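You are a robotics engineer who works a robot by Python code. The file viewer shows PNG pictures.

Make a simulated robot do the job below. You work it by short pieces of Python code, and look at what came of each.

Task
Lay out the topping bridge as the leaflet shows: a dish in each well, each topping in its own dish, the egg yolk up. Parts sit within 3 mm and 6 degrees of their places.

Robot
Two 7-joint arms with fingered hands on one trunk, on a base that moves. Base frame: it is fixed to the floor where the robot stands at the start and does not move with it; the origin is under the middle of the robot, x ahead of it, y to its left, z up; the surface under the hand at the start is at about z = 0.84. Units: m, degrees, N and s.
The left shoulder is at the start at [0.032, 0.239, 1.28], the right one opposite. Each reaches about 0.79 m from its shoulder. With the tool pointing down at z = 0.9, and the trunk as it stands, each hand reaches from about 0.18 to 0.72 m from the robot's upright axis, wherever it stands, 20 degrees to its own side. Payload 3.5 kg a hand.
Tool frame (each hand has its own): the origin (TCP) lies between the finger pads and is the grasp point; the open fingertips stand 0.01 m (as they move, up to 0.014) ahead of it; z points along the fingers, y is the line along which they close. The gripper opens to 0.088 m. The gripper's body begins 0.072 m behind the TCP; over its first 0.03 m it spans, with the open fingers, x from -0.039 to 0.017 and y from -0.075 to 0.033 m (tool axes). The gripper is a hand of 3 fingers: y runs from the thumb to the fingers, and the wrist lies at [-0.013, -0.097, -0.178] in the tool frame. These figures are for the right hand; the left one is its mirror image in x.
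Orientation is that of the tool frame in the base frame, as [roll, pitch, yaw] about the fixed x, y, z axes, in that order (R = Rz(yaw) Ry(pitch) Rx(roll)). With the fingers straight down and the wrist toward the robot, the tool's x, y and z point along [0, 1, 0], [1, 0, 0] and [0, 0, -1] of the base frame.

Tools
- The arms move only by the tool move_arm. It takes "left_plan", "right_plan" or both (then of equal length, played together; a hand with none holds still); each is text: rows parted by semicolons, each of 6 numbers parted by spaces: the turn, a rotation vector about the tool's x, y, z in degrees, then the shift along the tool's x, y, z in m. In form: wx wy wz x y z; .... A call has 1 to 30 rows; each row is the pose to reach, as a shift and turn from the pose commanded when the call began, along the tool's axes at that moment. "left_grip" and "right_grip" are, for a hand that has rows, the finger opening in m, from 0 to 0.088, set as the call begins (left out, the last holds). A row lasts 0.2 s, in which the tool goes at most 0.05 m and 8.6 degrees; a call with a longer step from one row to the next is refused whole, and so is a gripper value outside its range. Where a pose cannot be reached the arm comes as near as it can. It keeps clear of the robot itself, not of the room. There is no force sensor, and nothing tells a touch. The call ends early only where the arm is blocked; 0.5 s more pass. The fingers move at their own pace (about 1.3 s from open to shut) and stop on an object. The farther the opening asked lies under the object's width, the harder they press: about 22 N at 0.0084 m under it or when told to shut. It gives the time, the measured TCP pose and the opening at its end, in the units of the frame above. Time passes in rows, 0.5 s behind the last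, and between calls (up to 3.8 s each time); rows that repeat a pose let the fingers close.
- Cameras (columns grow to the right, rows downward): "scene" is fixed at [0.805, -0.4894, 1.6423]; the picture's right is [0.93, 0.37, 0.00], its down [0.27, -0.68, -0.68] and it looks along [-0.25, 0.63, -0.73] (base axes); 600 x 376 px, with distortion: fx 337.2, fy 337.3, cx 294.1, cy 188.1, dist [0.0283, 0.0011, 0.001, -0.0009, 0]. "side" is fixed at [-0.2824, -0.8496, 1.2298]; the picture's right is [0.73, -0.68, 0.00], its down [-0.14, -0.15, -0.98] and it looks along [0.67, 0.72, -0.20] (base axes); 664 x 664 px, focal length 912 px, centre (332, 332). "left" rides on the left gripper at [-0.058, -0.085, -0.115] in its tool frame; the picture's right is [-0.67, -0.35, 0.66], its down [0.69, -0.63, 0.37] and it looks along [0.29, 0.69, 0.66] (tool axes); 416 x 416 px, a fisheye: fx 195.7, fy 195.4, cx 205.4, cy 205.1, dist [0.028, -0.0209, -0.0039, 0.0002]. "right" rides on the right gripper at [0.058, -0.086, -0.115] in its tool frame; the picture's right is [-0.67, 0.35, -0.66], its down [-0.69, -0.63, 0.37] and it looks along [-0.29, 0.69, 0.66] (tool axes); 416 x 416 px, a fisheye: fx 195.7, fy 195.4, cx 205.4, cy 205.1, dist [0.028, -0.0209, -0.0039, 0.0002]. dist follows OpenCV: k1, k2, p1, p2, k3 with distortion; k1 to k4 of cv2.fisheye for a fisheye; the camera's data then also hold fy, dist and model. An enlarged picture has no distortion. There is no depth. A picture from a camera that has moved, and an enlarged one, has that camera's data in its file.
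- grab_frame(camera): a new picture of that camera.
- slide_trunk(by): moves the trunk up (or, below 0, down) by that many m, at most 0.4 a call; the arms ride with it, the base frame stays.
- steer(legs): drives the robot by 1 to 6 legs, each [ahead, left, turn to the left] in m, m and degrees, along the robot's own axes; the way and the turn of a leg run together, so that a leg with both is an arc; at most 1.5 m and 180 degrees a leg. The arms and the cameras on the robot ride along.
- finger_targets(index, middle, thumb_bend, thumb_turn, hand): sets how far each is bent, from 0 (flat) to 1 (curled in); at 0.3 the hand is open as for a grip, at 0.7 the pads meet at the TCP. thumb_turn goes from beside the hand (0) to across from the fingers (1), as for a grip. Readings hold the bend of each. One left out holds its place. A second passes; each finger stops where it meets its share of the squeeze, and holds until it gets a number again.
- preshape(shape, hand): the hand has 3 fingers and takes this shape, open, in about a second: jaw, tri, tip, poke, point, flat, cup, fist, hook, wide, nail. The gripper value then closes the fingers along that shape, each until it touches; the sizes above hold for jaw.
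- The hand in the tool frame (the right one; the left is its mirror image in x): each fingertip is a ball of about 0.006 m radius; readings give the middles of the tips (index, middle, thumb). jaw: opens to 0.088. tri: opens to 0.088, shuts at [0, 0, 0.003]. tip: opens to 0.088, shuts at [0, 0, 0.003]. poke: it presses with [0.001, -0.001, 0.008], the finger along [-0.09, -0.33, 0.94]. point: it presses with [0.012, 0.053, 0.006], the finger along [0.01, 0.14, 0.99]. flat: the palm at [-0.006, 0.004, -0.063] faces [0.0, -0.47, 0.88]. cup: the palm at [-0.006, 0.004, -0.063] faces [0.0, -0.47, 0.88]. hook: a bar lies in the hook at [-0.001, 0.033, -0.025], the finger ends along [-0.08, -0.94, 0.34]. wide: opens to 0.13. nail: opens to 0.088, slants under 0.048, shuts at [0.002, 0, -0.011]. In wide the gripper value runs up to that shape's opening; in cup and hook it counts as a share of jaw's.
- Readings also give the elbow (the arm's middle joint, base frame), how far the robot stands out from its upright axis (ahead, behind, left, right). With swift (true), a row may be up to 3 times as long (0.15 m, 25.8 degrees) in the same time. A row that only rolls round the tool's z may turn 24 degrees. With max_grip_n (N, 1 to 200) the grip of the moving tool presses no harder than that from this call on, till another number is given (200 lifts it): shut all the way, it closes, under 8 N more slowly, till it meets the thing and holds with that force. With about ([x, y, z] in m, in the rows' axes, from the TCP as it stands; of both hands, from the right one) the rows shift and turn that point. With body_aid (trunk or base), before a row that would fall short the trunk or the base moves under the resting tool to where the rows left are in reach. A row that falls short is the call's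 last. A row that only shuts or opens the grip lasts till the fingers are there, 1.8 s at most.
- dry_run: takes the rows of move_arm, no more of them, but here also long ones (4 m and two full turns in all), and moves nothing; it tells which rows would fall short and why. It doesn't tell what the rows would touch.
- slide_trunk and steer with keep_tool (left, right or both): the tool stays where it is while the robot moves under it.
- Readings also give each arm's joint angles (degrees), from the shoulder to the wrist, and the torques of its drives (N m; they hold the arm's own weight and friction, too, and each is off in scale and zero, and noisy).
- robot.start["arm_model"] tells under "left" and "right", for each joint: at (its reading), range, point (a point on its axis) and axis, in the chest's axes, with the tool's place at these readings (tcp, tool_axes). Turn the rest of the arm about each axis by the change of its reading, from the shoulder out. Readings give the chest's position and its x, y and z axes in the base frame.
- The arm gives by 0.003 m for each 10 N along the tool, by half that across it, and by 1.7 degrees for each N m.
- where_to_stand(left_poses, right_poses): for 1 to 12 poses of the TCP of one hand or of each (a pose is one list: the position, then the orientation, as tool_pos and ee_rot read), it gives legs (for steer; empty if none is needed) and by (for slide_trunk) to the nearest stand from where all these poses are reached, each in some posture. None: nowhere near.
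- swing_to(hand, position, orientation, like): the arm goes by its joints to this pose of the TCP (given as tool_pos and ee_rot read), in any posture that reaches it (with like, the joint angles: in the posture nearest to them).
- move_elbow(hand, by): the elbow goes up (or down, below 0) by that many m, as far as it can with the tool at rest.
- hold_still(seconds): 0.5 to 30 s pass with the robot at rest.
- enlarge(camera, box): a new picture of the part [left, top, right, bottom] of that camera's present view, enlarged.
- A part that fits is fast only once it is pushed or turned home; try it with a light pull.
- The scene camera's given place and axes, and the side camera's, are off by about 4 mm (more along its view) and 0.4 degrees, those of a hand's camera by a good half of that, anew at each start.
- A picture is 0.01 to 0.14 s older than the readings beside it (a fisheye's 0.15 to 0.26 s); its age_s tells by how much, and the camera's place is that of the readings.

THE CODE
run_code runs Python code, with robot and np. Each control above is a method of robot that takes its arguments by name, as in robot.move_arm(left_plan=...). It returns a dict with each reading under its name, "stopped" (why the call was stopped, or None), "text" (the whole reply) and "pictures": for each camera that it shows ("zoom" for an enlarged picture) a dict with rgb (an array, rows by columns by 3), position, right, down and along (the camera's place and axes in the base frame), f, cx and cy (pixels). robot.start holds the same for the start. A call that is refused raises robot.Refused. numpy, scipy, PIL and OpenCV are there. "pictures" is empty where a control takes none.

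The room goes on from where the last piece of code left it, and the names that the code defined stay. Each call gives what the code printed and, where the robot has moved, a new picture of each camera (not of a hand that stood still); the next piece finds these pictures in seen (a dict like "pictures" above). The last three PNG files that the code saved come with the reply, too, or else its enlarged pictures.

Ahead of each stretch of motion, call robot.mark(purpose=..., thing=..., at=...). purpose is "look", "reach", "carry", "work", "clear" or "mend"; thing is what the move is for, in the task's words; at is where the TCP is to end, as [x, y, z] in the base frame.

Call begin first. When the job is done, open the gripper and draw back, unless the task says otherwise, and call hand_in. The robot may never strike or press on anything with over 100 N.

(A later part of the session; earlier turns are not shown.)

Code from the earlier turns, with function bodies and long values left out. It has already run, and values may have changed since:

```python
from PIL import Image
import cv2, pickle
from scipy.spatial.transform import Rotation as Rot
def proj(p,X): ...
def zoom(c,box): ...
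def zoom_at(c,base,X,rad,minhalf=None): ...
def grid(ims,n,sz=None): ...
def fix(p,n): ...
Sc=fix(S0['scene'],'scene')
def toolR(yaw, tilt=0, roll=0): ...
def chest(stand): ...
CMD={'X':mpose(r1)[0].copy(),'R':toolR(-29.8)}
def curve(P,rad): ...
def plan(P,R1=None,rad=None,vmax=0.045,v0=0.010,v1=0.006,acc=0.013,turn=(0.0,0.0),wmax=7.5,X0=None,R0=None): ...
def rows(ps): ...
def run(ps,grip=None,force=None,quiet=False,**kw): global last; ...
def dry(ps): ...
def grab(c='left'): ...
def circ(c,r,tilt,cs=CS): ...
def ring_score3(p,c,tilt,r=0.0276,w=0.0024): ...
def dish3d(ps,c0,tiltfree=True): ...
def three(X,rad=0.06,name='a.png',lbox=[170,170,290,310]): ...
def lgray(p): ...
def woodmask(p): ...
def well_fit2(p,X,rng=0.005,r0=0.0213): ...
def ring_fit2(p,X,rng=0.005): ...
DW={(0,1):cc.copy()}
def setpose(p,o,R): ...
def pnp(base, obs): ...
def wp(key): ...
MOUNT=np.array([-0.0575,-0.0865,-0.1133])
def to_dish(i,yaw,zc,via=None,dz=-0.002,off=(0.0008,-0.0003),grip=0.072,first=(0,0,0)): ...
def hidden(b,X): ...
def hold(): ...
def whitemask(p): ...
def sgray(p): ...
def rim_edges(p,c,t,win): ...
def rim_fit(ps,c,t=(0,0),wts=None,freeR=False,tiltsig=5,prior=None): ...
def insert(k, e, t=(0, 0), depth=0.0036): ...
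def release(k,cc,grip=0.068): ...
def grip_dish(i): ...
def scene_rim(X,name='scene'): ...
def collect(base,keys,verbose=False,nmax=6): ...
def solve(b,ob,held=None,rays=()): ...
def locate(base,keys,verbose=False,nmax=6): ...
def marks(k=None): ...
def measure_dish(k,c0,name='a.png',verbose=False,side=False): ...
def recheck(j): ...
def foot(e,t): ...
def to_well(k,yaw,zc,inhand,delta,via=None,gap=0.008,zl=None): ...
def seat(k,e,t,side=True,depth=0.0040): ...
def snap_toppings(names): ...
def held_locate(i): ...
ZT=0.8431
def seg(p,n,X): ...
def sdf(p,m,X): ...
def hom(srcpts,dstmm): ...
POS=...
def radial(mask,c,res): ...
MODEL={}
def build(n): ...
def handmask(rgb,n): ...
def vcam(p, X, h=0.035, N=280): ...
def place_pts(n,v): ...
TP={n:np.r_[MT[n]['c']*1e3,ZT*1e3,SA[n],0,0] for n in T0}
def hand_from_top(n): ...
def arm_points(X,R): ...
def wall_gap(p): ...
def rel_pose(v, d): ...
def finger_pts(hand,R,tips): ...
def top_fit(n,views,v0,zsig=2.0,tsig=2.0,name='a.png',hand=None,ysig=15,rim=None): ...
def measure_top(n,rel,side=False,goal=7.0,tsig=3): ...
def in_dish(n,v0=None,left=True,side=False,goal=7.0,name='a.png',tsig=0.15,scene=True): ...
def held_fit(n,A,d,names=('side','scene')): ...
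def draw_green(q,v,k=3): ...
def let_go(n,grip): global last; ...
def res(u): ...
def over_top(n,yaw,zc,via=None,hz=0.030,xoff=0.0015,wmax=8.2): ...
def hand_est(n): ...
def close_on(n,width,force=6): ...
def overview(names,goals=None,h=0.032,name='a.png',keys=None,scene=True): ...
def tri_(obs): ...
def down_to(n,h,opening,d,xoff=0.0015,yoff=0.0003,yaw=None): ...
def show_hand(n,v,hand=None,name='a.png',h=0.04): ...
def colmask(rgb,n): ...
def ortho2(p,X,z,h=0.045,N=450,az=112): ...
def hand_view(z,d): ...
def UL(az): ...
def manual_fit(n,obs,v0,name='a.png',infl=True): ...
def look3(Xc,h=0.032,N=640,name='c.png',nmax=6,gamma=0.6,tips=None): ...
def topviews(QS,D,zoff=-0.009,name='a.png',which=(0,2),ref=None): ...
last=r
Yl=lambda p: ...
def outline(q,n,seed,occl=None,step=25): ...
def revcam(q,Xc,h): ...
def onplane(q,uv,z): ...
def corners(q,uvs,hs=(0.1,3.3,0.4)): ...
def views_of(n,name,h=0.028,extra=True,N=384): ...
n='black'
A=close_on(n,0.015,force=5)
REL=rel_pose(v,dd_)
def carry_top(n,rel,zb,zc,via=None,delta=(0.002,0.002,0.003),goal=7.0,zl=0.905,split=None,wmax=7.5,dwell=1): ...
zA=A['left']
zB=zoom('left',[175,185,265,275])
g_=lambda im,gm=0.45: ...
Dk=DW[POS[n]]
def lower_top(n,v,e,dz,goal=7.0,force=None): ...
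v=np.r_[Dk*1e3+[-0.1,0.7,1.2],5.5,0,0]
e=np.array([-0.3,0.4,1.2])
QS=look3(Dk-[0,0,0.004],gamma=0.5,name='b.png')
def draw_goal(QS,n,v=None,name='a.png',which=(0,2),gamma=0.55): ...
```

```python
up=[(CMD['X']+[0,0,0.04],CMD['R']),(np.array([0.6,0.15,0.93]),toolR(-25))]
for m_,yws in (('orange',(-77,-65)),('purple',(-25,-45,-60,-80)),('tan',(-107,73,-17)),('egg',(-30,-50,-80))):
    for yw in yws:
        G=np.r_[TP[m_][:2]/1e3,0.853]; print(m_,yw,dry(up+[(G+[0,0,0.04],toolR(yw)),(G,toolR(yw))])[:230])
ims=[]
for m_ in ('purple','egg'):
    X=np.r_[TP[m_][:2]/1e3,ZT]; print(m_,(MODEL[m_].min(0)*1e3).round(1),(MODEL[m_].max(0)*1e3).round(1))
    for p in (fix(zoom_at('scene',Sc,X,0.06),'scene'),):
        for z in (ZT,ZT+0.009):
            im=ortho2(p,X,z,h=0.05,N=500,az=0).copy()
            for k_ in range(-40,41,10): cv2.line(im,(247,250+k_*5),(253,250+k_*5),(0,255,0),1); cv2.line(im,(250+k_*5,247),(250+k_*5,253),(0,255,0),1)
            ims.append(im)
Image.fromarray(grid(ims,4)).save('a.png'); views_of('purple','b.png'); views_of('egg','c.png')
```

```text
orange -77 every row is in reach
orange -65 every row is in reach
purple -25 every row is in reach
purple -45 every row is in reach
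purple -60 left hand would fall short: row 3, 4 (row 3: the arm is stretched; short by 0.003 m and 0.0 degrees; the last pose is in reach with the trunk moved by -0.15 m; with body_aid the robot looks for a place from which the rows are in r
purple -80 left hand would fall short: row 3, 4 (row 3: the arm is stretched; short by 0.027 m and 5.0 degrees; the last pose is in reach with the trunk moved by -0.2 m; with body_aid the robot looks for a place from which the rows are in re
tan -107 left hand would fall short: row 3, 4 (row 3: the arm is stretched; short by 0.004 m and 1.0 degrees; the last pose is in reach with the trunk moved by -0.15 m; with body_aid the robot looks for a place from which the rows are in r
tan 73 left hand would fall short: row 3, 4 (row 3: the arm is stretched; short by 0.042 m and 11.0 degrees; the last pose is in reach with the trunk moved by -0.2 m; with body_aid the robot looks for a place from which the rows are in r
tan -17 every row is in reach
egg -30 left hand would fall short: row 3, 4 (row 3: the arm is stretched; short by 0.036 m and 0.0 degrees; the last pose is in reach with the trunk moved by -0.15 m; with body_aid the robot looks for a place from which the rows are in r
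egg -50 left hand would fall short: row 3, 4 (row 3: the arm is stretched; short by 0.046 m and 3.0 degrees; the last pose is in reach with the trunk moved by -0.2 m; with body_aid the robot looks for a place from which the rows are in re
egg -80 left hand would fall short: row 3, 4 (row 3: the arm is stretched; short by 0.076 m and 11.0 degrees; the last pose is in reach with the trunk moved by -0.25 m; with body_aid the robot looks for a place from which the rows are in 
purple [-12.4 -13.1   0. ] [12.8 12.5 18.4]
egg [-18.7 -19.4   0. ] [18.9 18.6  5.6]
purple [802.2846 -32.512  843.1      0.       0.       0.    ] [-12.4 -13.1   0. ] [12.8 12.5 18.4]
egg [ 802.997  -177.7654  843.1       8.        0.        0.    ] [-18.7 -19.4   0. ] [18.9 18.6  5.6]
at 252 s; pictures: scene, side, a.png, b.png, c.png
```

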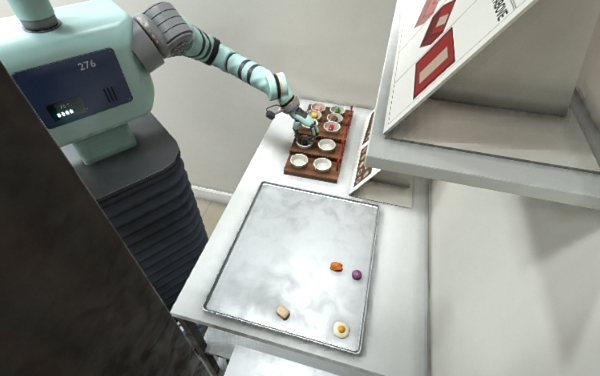

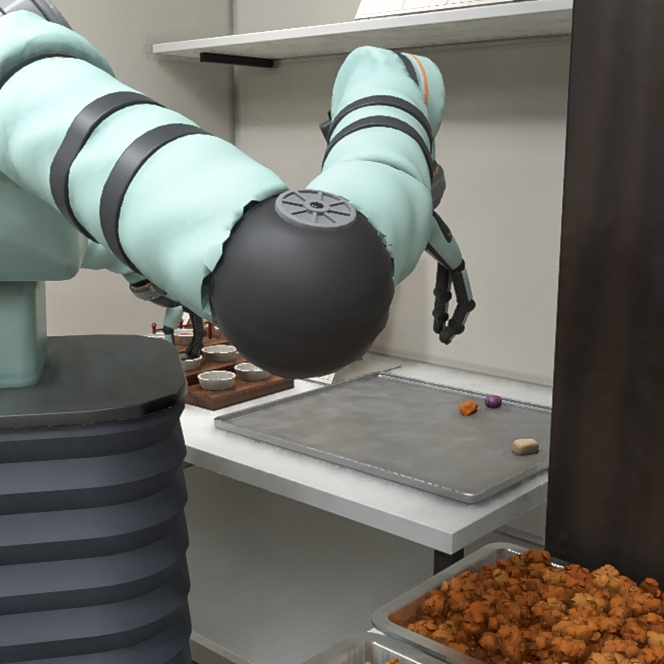

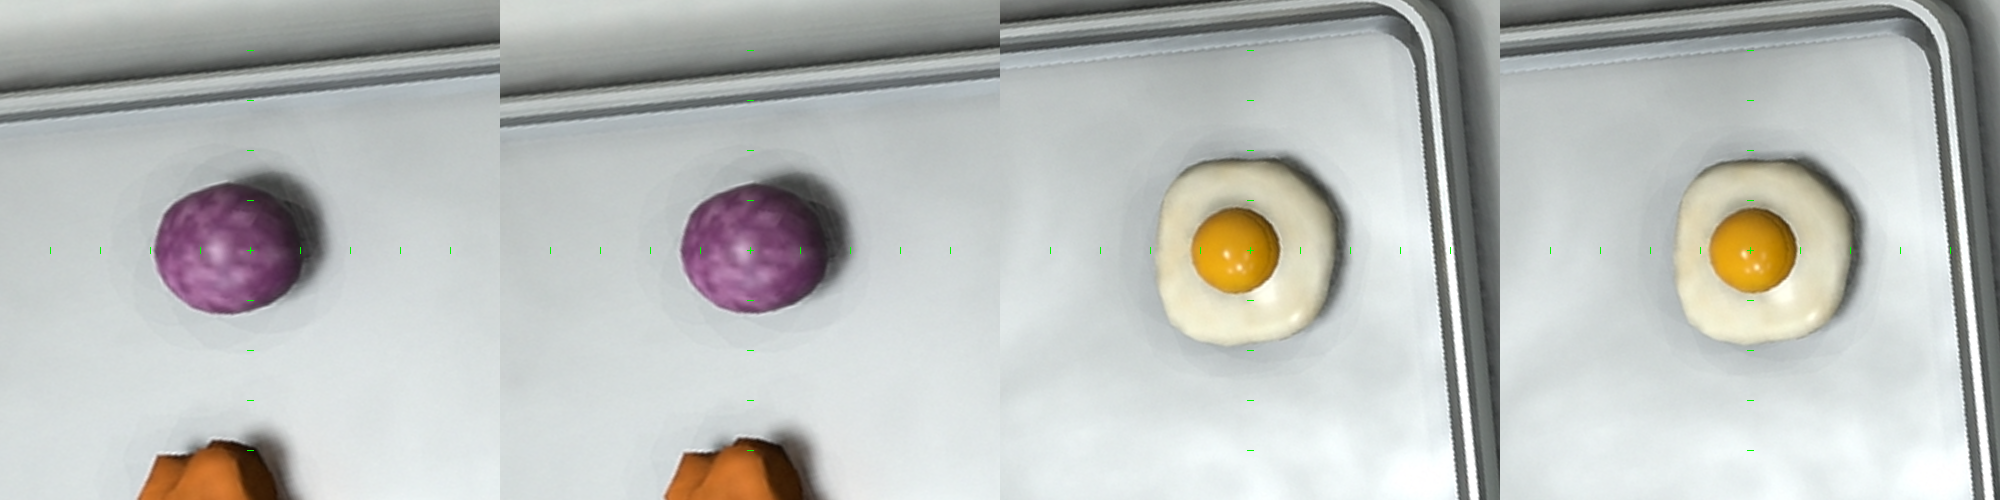

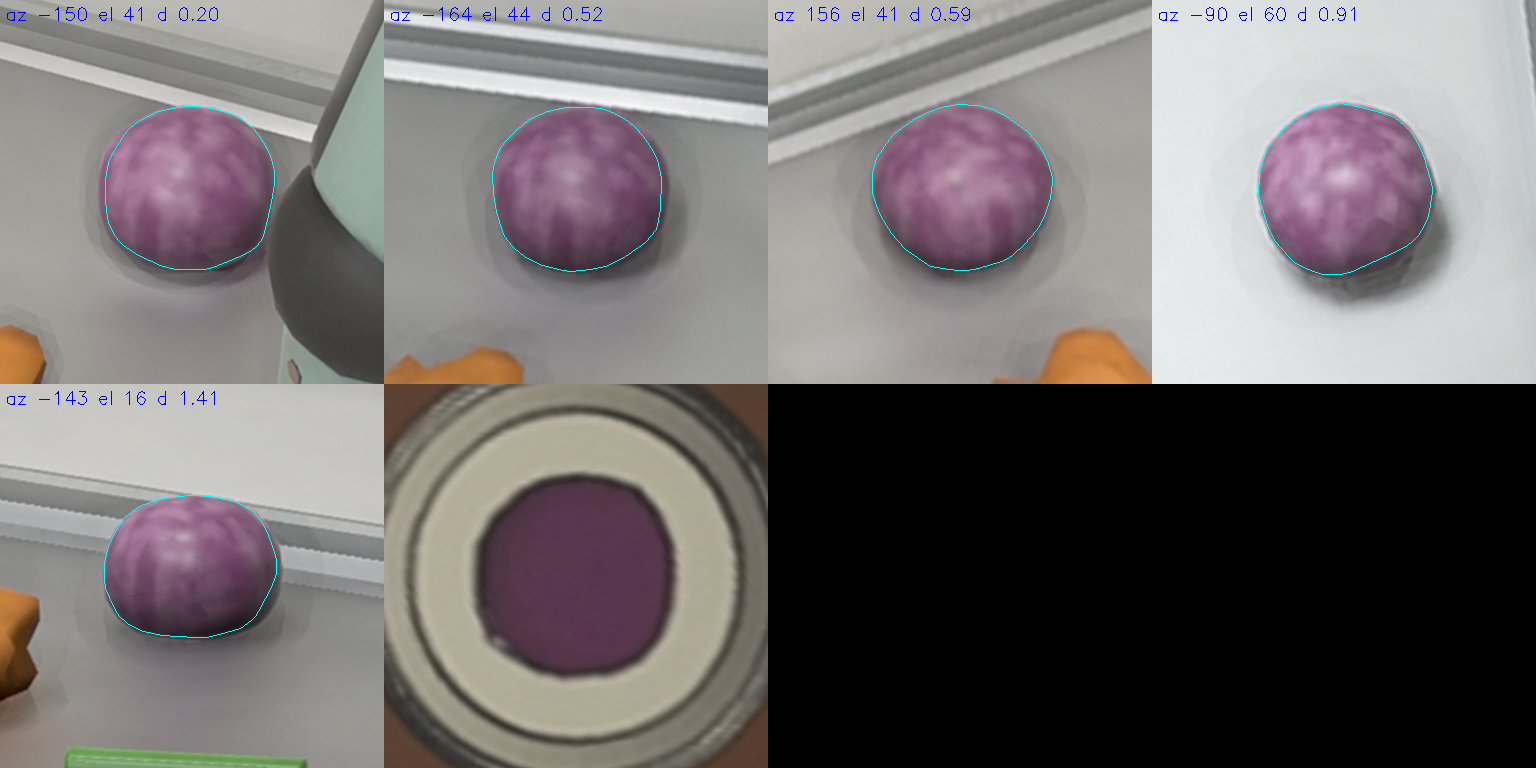

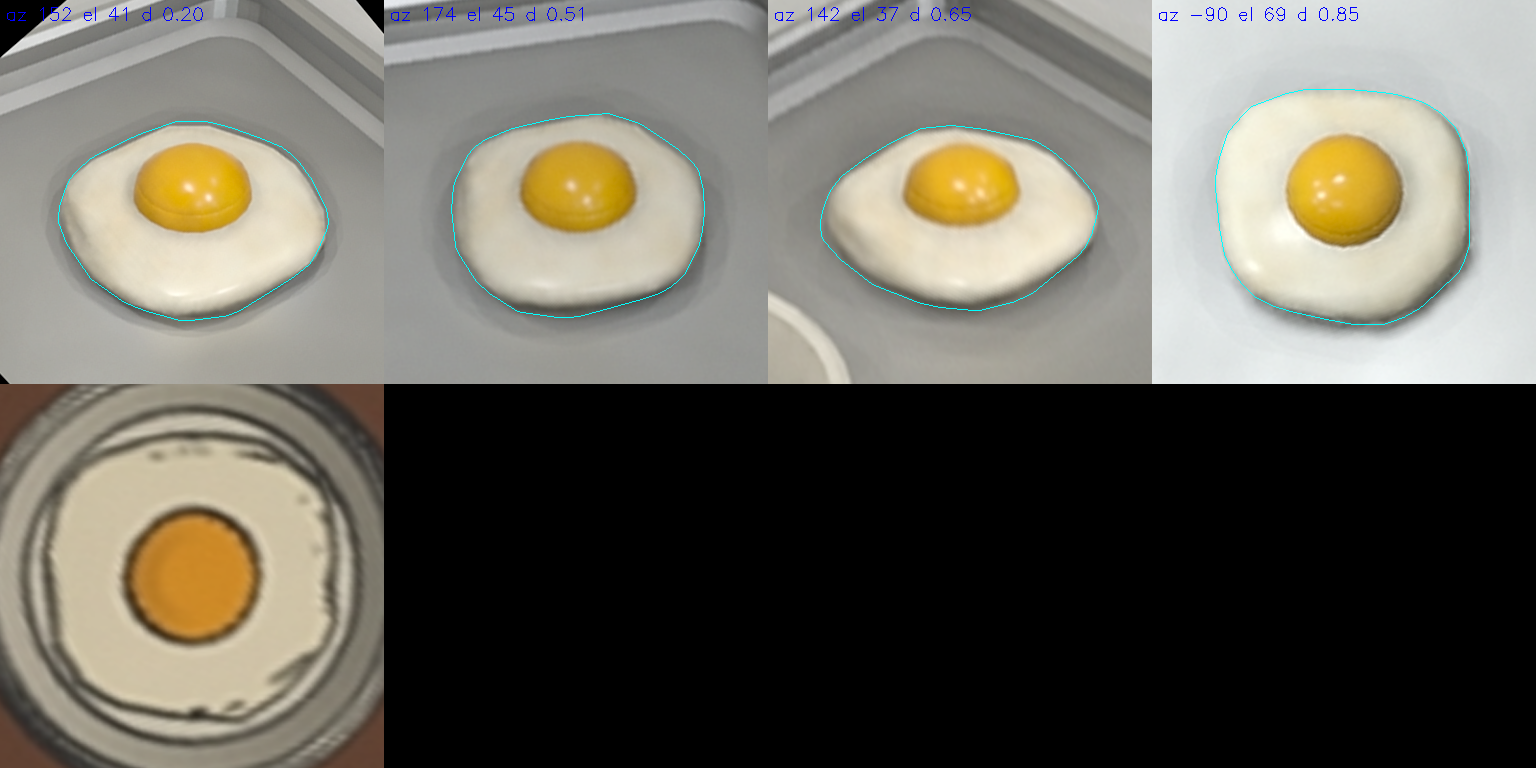

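```python
n='orange'
over_top(n,-77,0.935,via=[(0.585,0.17,0.928)],xoff=0.0015)
d=hand_est(n)
```

```text
16 every row is in reach
t 255.8 rows 16 cmd [ 0.746  -0.0289  0.8831] err mm [-2.   1.5  1.1] deg [ 0.31 -0.03 -0.1 ] w 0.0261 q [44.7, 34.4, -19.6, 43.6, 93.6, -71.4, -38.5] elbow [0.4779, 0.1903, 1.118]
 fit orange [748.1 -30.  843.1 -81.6  -0.   -0. ] n [37] med mm 0.21
 hand-cmd [0.1 1.2 2.2] yaw seen -81.6
 use [-0.2  0.8  2. ]
at 256 s; pictures: scene, left, side, c.png
```

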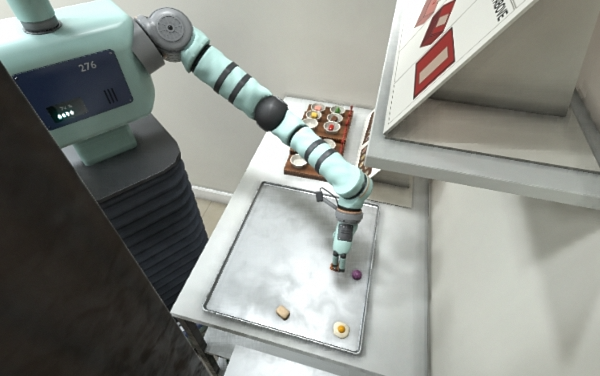

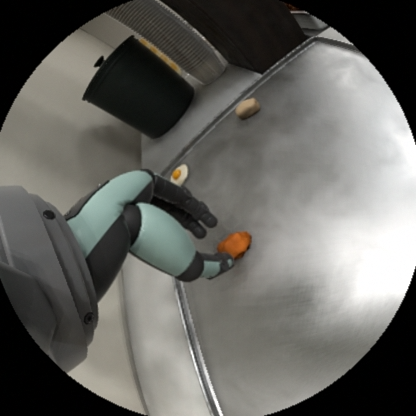

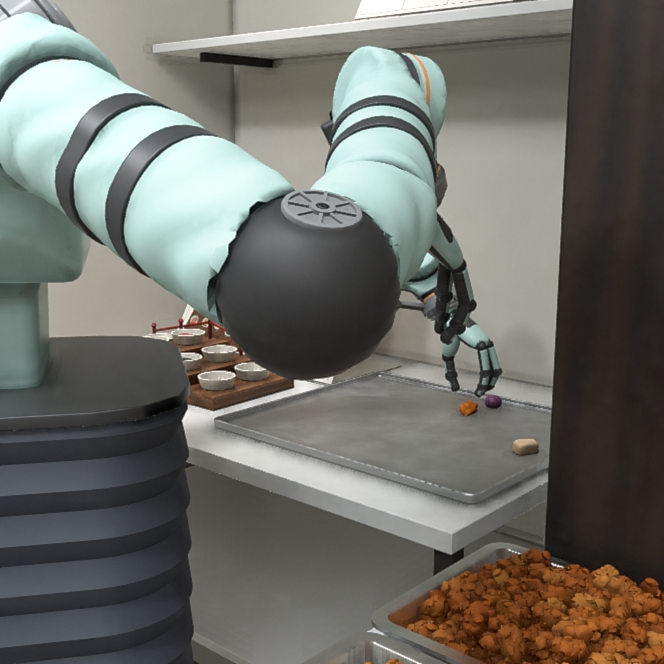

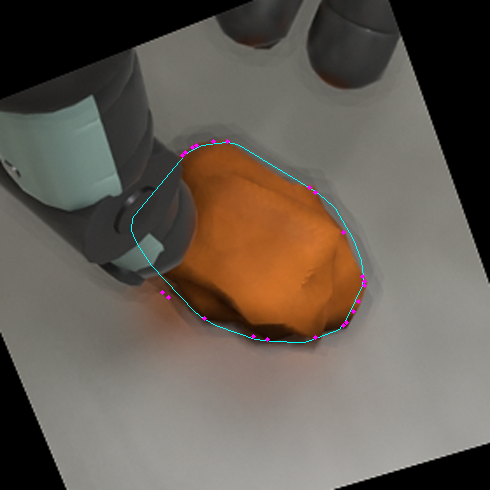

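```python
down_to(n,0.0083,0.037,d,xoff=0.0012,yoff=0.0003)
A0=three(np.r_[TP[n][:2]/1e3,0.858],0.035,lbox=[175,185,265,275],name='c.png')
A=close_on(n,0.014,force=5)
v=held_fit(n,A,d)
```

```text
t 257.0 rows 4 cmd [ 0.7466 -0.0302  0.8534] err mm [-0.6  0.6  1.8] deg [ 0.1   0.02 -0.1 ] w 0.0363 q [47.0, 30.8, -18.4, 32.9, 93.6, -67.9, -47.6] elbow [0.4758, 0.1632, 1.1233]
 dtorque [-0.2 -1.1 -0.8 -0.7 -0.1 -0.2 -0. ] [[-0.0045, 0.0246, 0.0048], [0.0087, 0.0243, 0.0033], [-0.0005, -0.024, 0.002]]
t 258.1 rows 2 cmd [ 0.7466 -0.0302  0.8534] err mm [-0.5  0.7  1.4] deg [ 0.19  0.04 -0.1 ] w 0.0248 q [47.0, 30.8, -18.5, 32.9, 93.6, -67.9, -47.5] elbow [0.4758, 0.1632, 1.1233]
 tips [[-0.0052, 0.017, 0.0038], [0.0093, 0.0182, 0.0027], [0.0003, -0.0161, 0.0016]] [0.6, 0.6, 0.59, 1.0]
 fit orange [748.1 -28.2 843.3 -81.3   0.1  -0.1] n [31, 15] med mm 0.25
 moved [ 0.5  1.2  0.2 -4.3  0.1 -0.1]
at 258 s; pictures: scene, left, side, c.png, b.png, a.png
```

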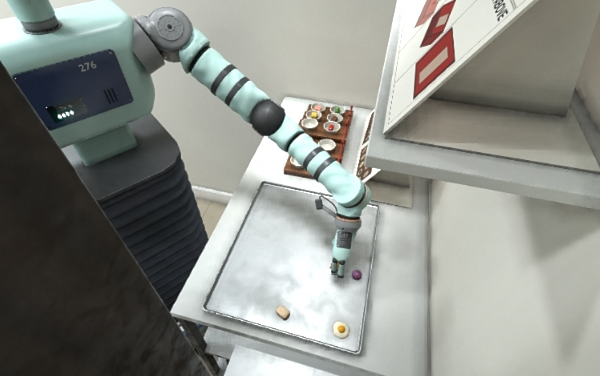

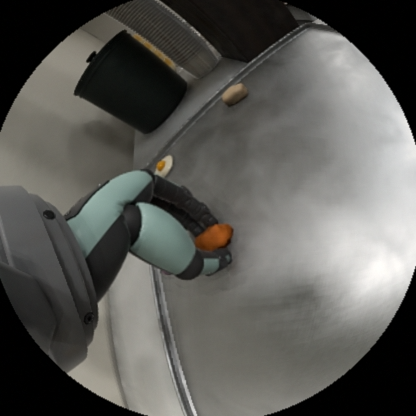

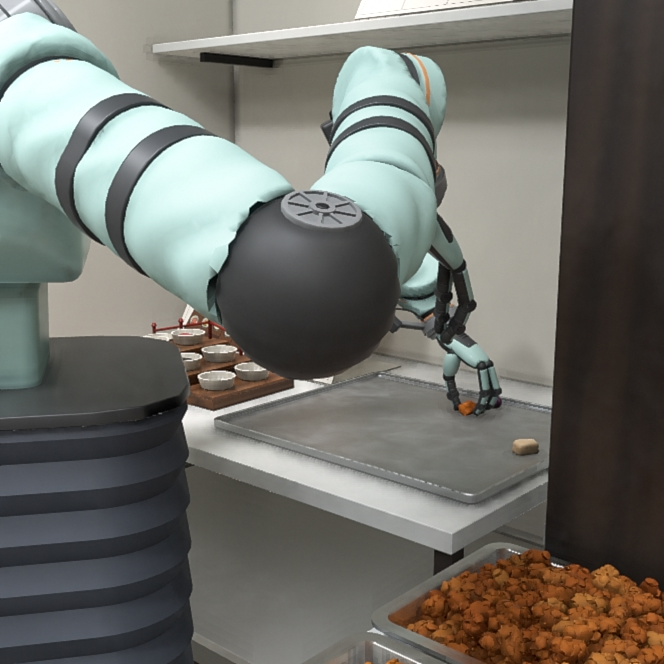

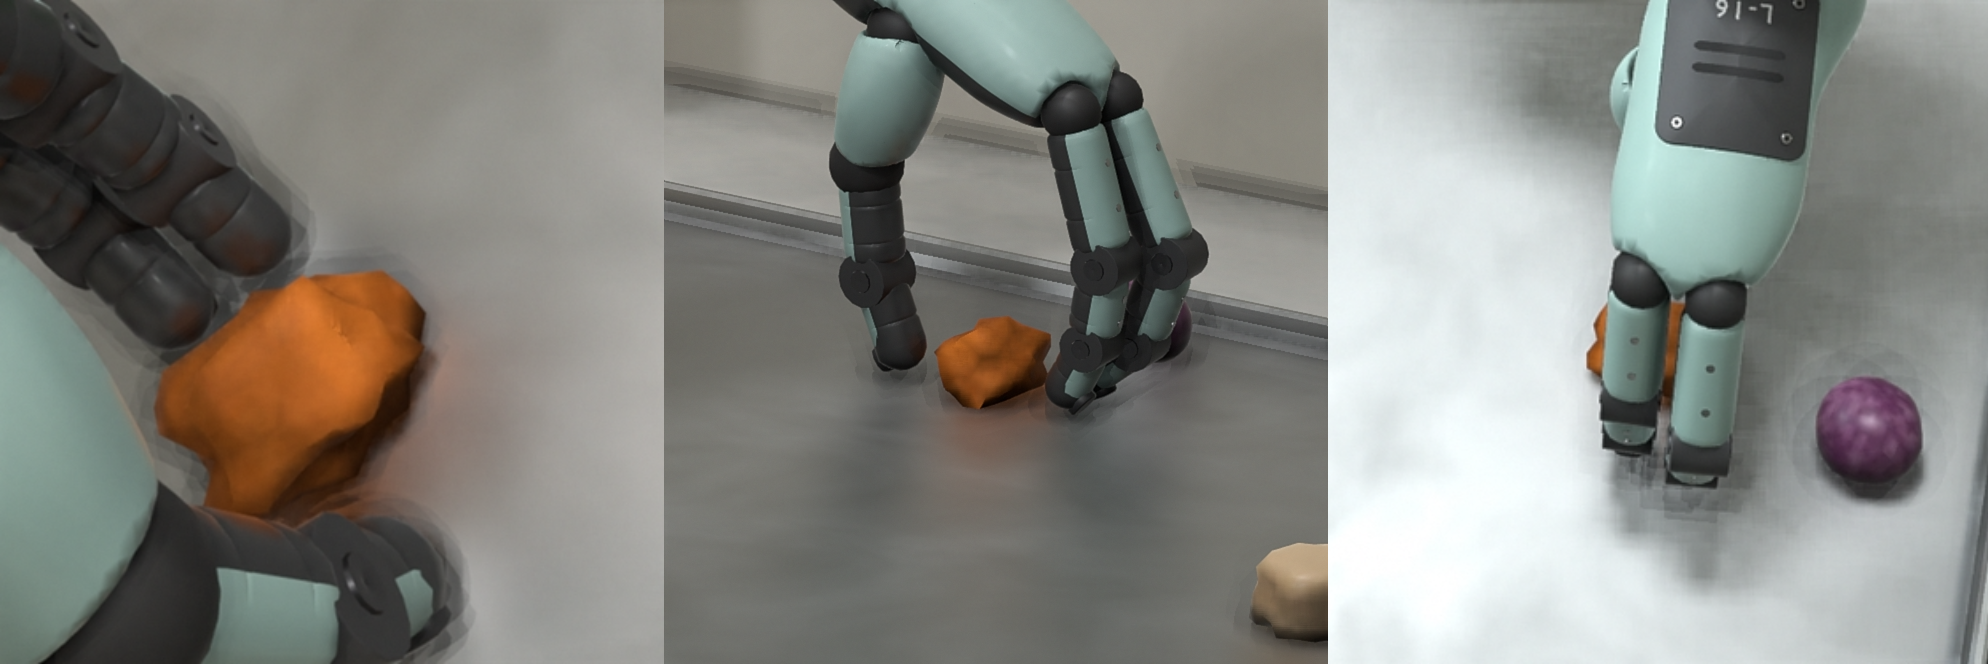

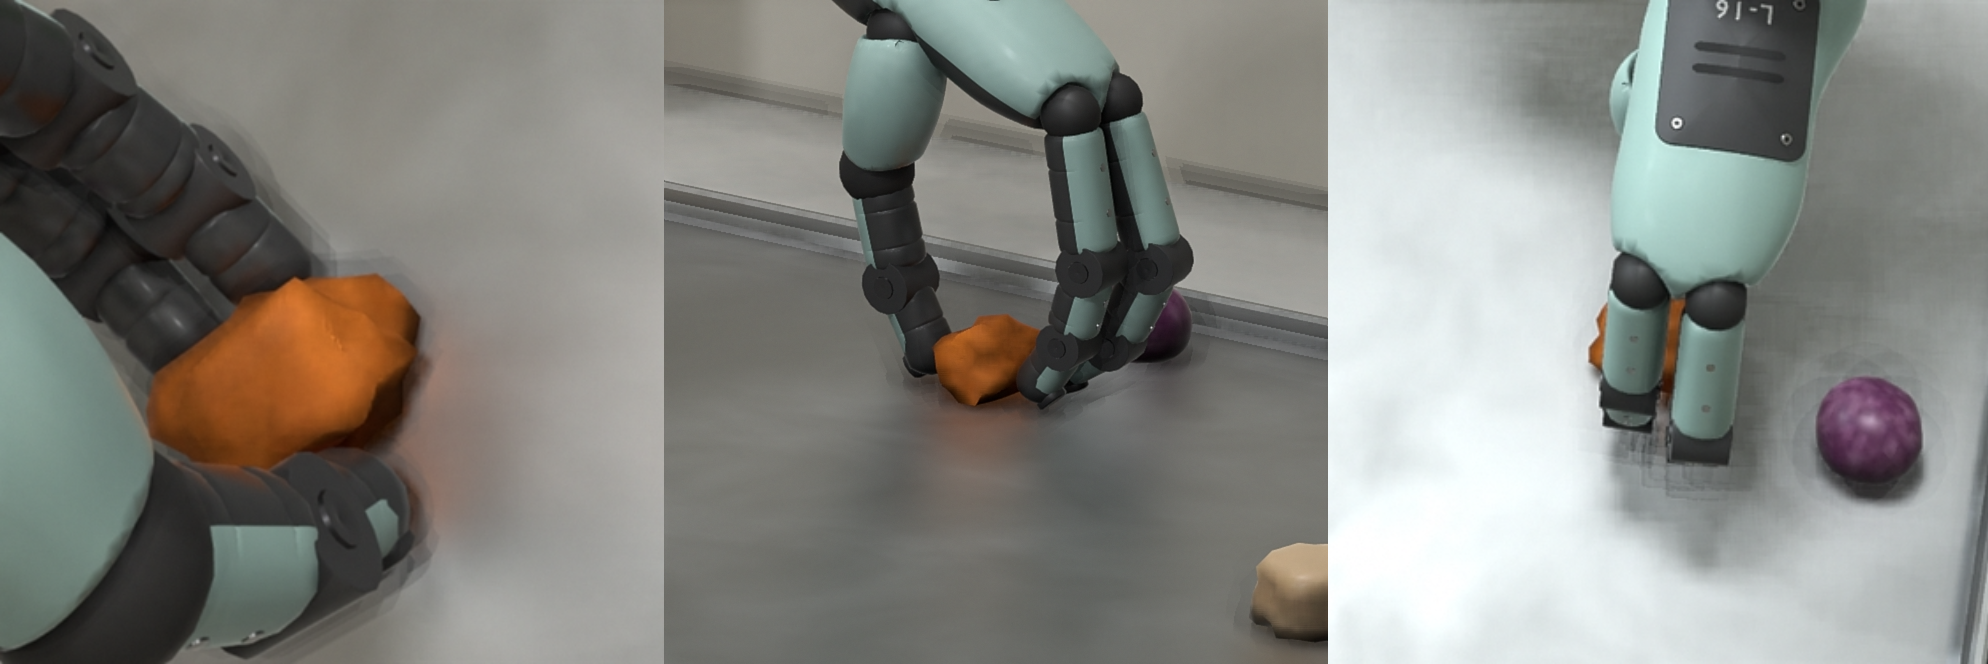

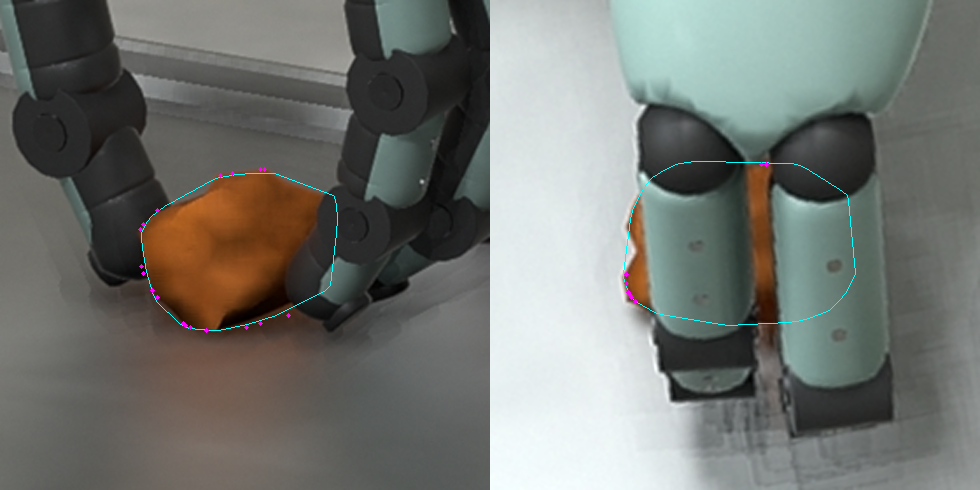

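```python
v=np.array([748.0,-28.4,843.1,-78.8,0,0]); REL=rel_pose(v,d+[0,0,0.0003]); print(REL); GRIPMIN=0.018; zA=A['left']
carry_top(n,REL,0.003,0.938,via=[(0.595,0.15,0.93)],delta=(0.0012,0.0022,0.0025),goal=7)
print(last['left_fingertips'])
Dk=DW[POS[n]]
def held_look(n,zA):
    zB=zoom('left',[175,185,265,275]); Image.fromarray(np.hstack([g_(cv2.resize(z['rgb'],(900,900),interpolation=cv2.INTER_CUBIC)[250:750,130:680],0.7) for z in (zA,zB)])).save('c.png')
    QS=look3(DW[POS[n]]+[0,0,0.006],gamma=0.7,name='b.png'); hand=QS[0]['position']-CMD['R']@MOUNT
    yaw=np.degrees(np.arctan2(CMD['R'][1,1],CMD['R'][0,1])); v0=np.r_[(hand+CMD['R']@REL[0])*1e3,yaw+REL[1],0,0]
    print('predicted offset',(v0[:3]-DW[POS[n]]*1e3).round(1),'yaw',v0[3].round(1),'tip over rim',round((hand[2]-0.004-DW[POS[n]][2])*1e3,1))
    draw_goal(QS,n,v0,which=(0,1,2),gamma=0.7); return QS,v0,hand
QS,v,hand=held_look(n,zA)
```

```text
(array([ 0.0018, -0.0005,  0.0126]), np.float64(-1.7999999999999972))
ik [-34.  55.  20. 109.  52. -62.  60.] 0.0 wall gaps [0.198, 0.224, 0.327, 0.326]
rows 19
every row is in reach
t 262.8 rows 19 cmd [0.5891 0.3726 0.9099] err mm [0.5 0.5 1.6] deg [ 0.1   0.02 -0.1 ] w 0.0205 q [-32.1, 50.3, 23.0, 109.2, 53.2, -66.1, 55.4] elbow [0.219, 0.4514, 1.1215]
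[[-0.0047, 0.0166, 0.0036], [0.0097, 0.0153, 0.003], [-0.0002, -0.0157, 0.0021]]
 pnp n 6 [-1.6 -0.5 -0.9] [0.01 0.04 0.04] maxres 1.1 hand-cmd [0.4 1.7 2.4] sd [0.38 0.36 0.29]
predicted offset [-0.8 -0.5  2.9] yaw 7.0 tip over rim 11.5
at 263 s; pictures: scene, left, side, c.png, b.png, a.png
```

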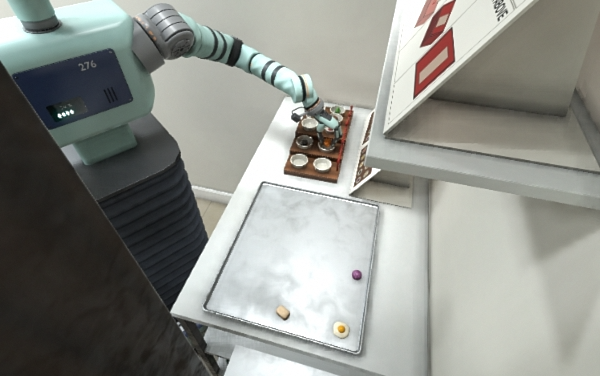

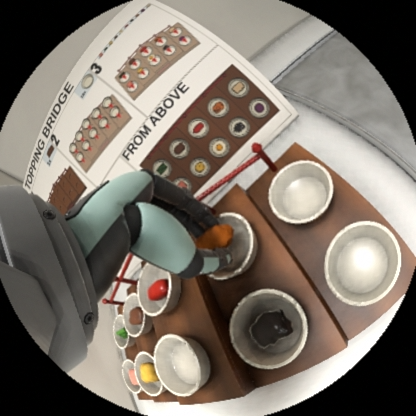

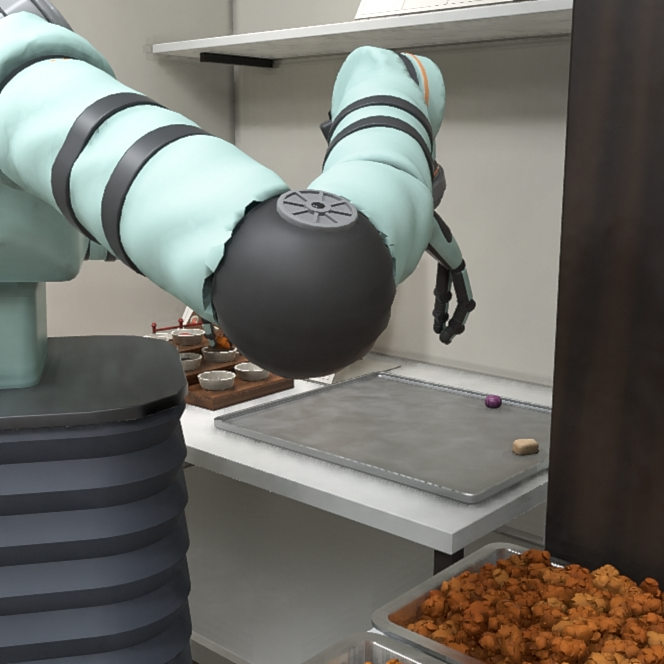

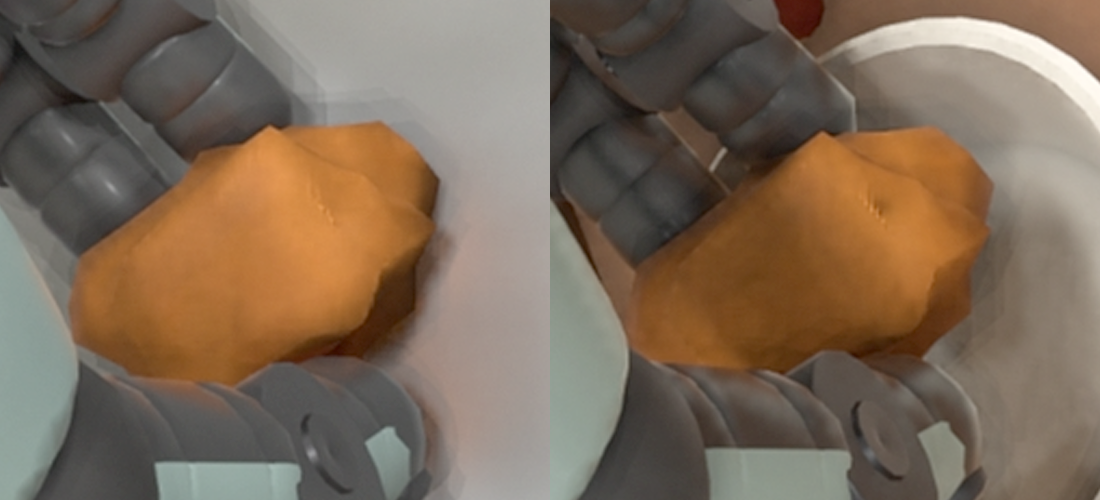

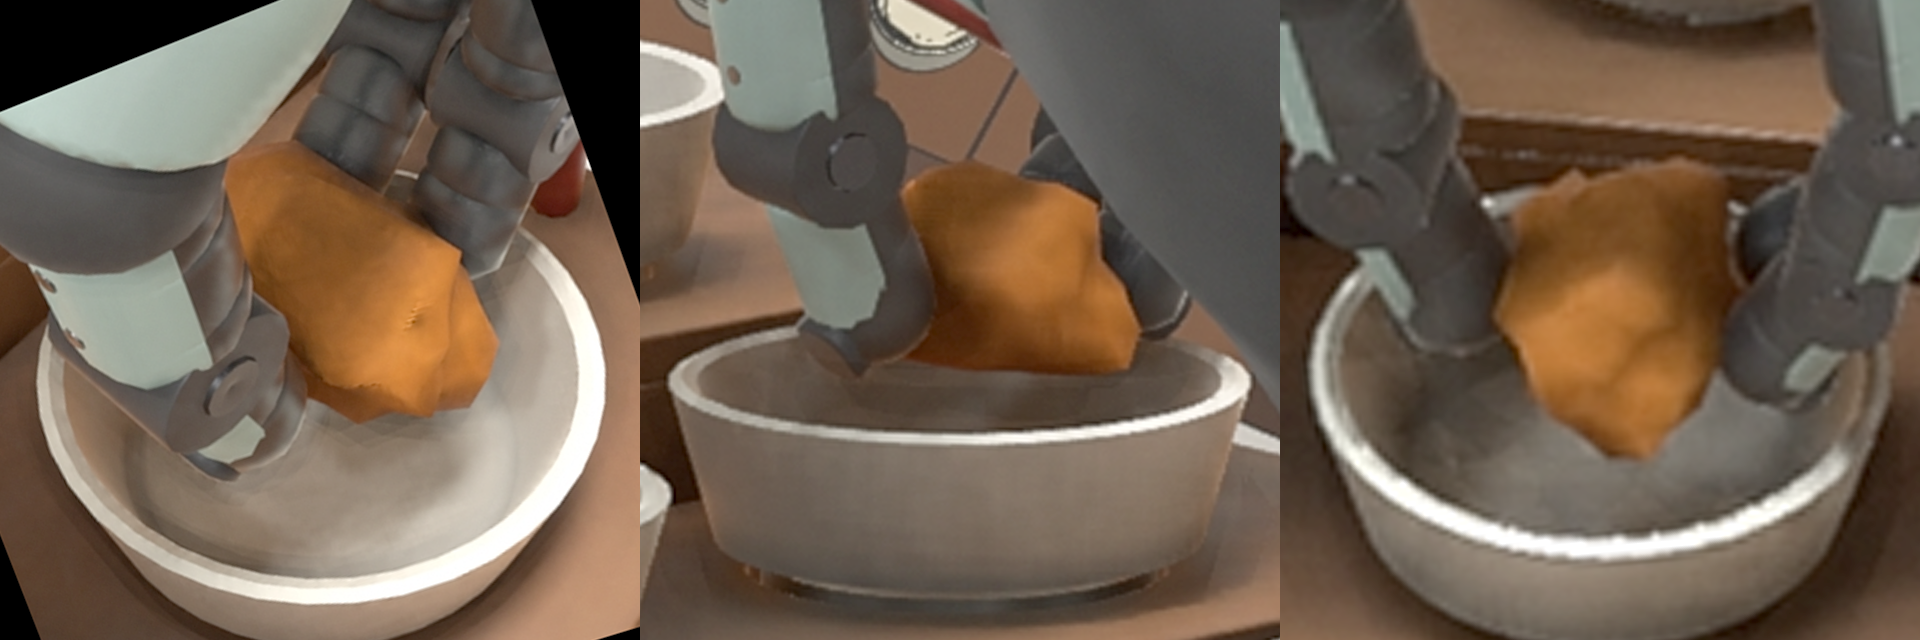

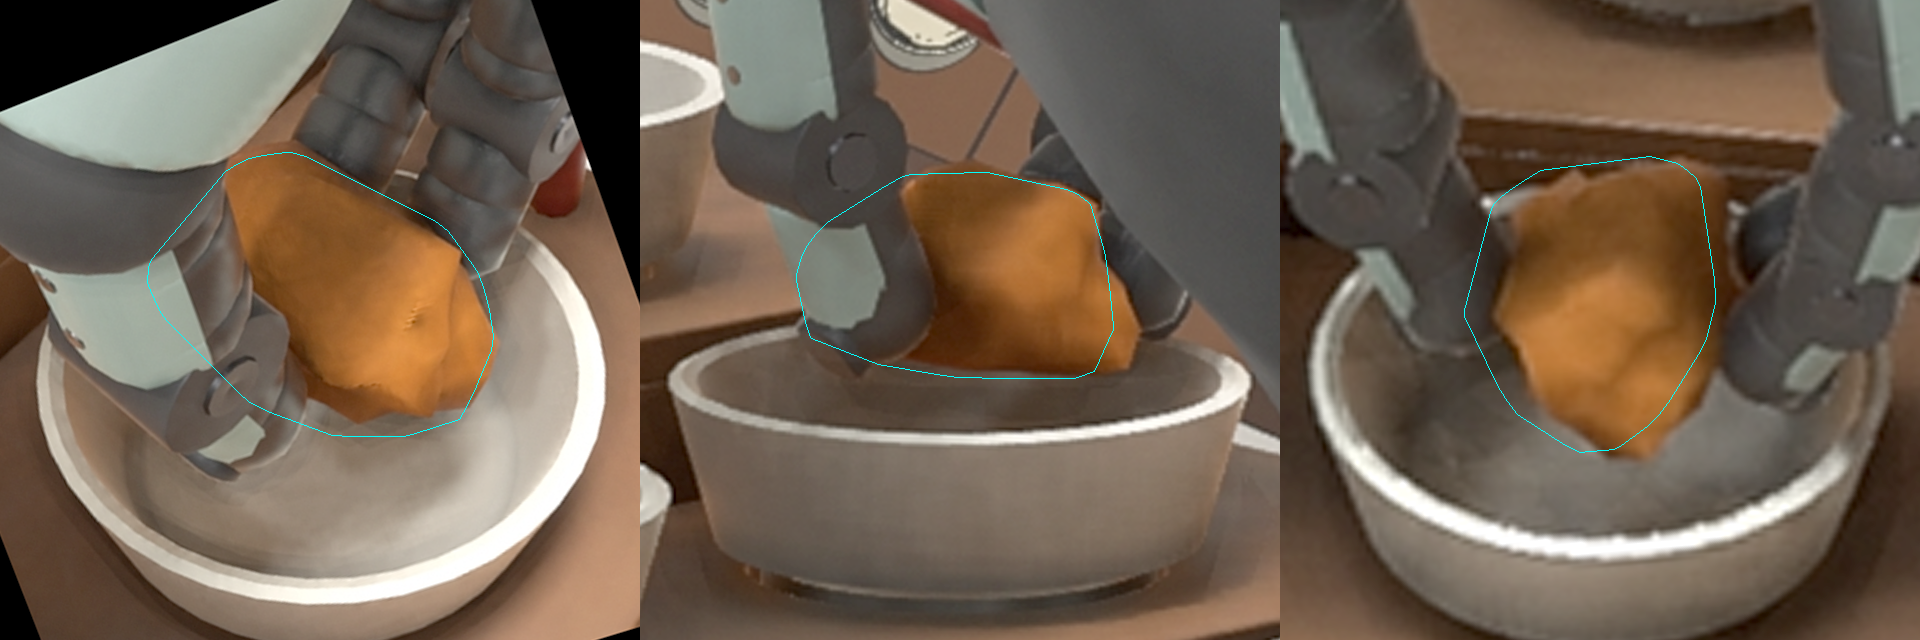

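```python
obs=[(QS[0],[(235,155),(295,141),(380,192),(460,252),(497,340),(492,375),(470,408),(432,416),(360,422),(310,398)]),
     (QS[1],[(x-640,y) for x,y in [(910,180),(975,160),(1040,178),(1097,203),(1140,330),(1130,370),(1060,375),(950,368)]]),
     (QS[2],[(x-1280,y) for x,y in [(1515,210),(1577,170),(1680,157),(1725,175),(1740,280),(1700,400),(1650,458),(1610,455),(1535,400),(1495,317)]])]
v=manual_fit(n,obs,v+[2,0,0.5,0,0,0]); e=v[:3]-Dk*1e3
```

```text
offset [ 1.9 -0.7  3.4] yaw 9.2 infl 0.05 rms 0.95
at 263 s; pictures: a.png
```

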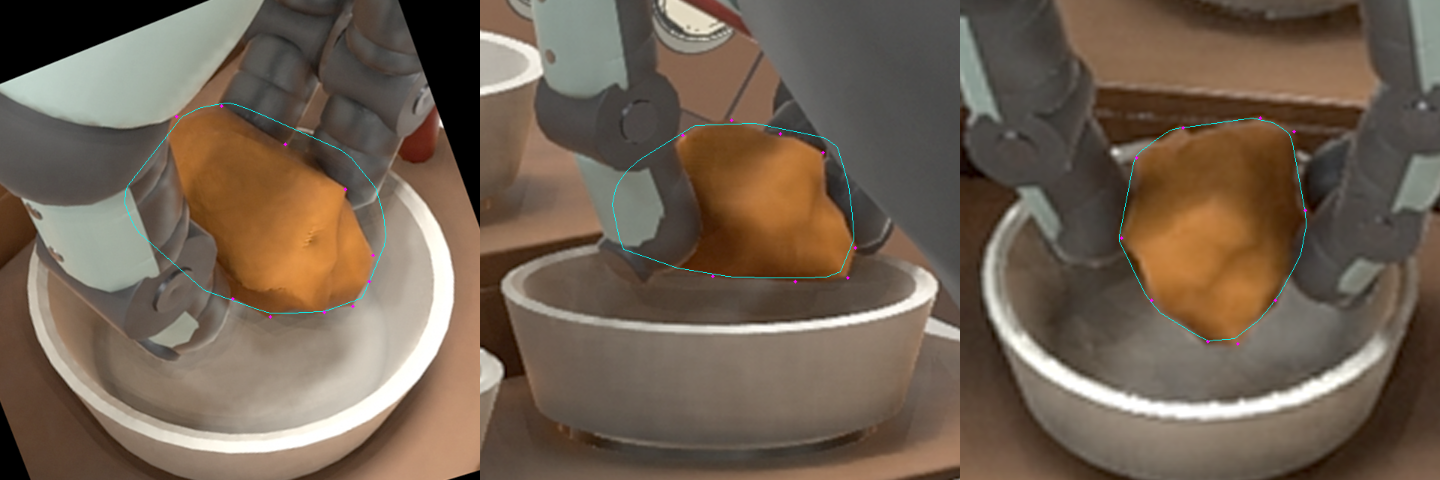

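```python
v[3]=8.0; e[:2]=[1.5,-0.6]
lower_top(n,v,e,0.005,force=2)
QS=look3(Dk+[0,0,0.004],gamma=0.7,name='b.png'); draw_goal(QS,n,np.r_[Dk*1e3+[0,0,-1.6],7,0,0],which=(0,1,2),gamma=0.7)
```

```text
t 263.7 rows 4 cmd [0.5876 0.3732 0.9049] err mm [0.7 2.3 2.9] deg [ 0.16  0.32 -0.1 ] w 0.0198 q [-32.4, 50.2, 22.6, 108.5, 53.3, -64.4, 53.5] elbow [0.2171, 0.4552, 1.1232]
 dtorque [-0.6  0.3  0.3  0.2  0.1  0.1 -0. ] [[-0.0047, 0.0166, 0.0036], [0.0093, 0.0149, 0.0036], [-0.0004, -0.0167, 0.0027]] [0.61, 0.61, 0.61, 1.0]
 pnp n 6 [ 0.5 -0.7  0.2] [0.19 0.21 0.42] maxres 0.7 hand-cmd [1.9 1.  2.6] sd [0.57 0.46 0.32]
at 264 s; pictures: scene, left, side, b.png, a.png
```

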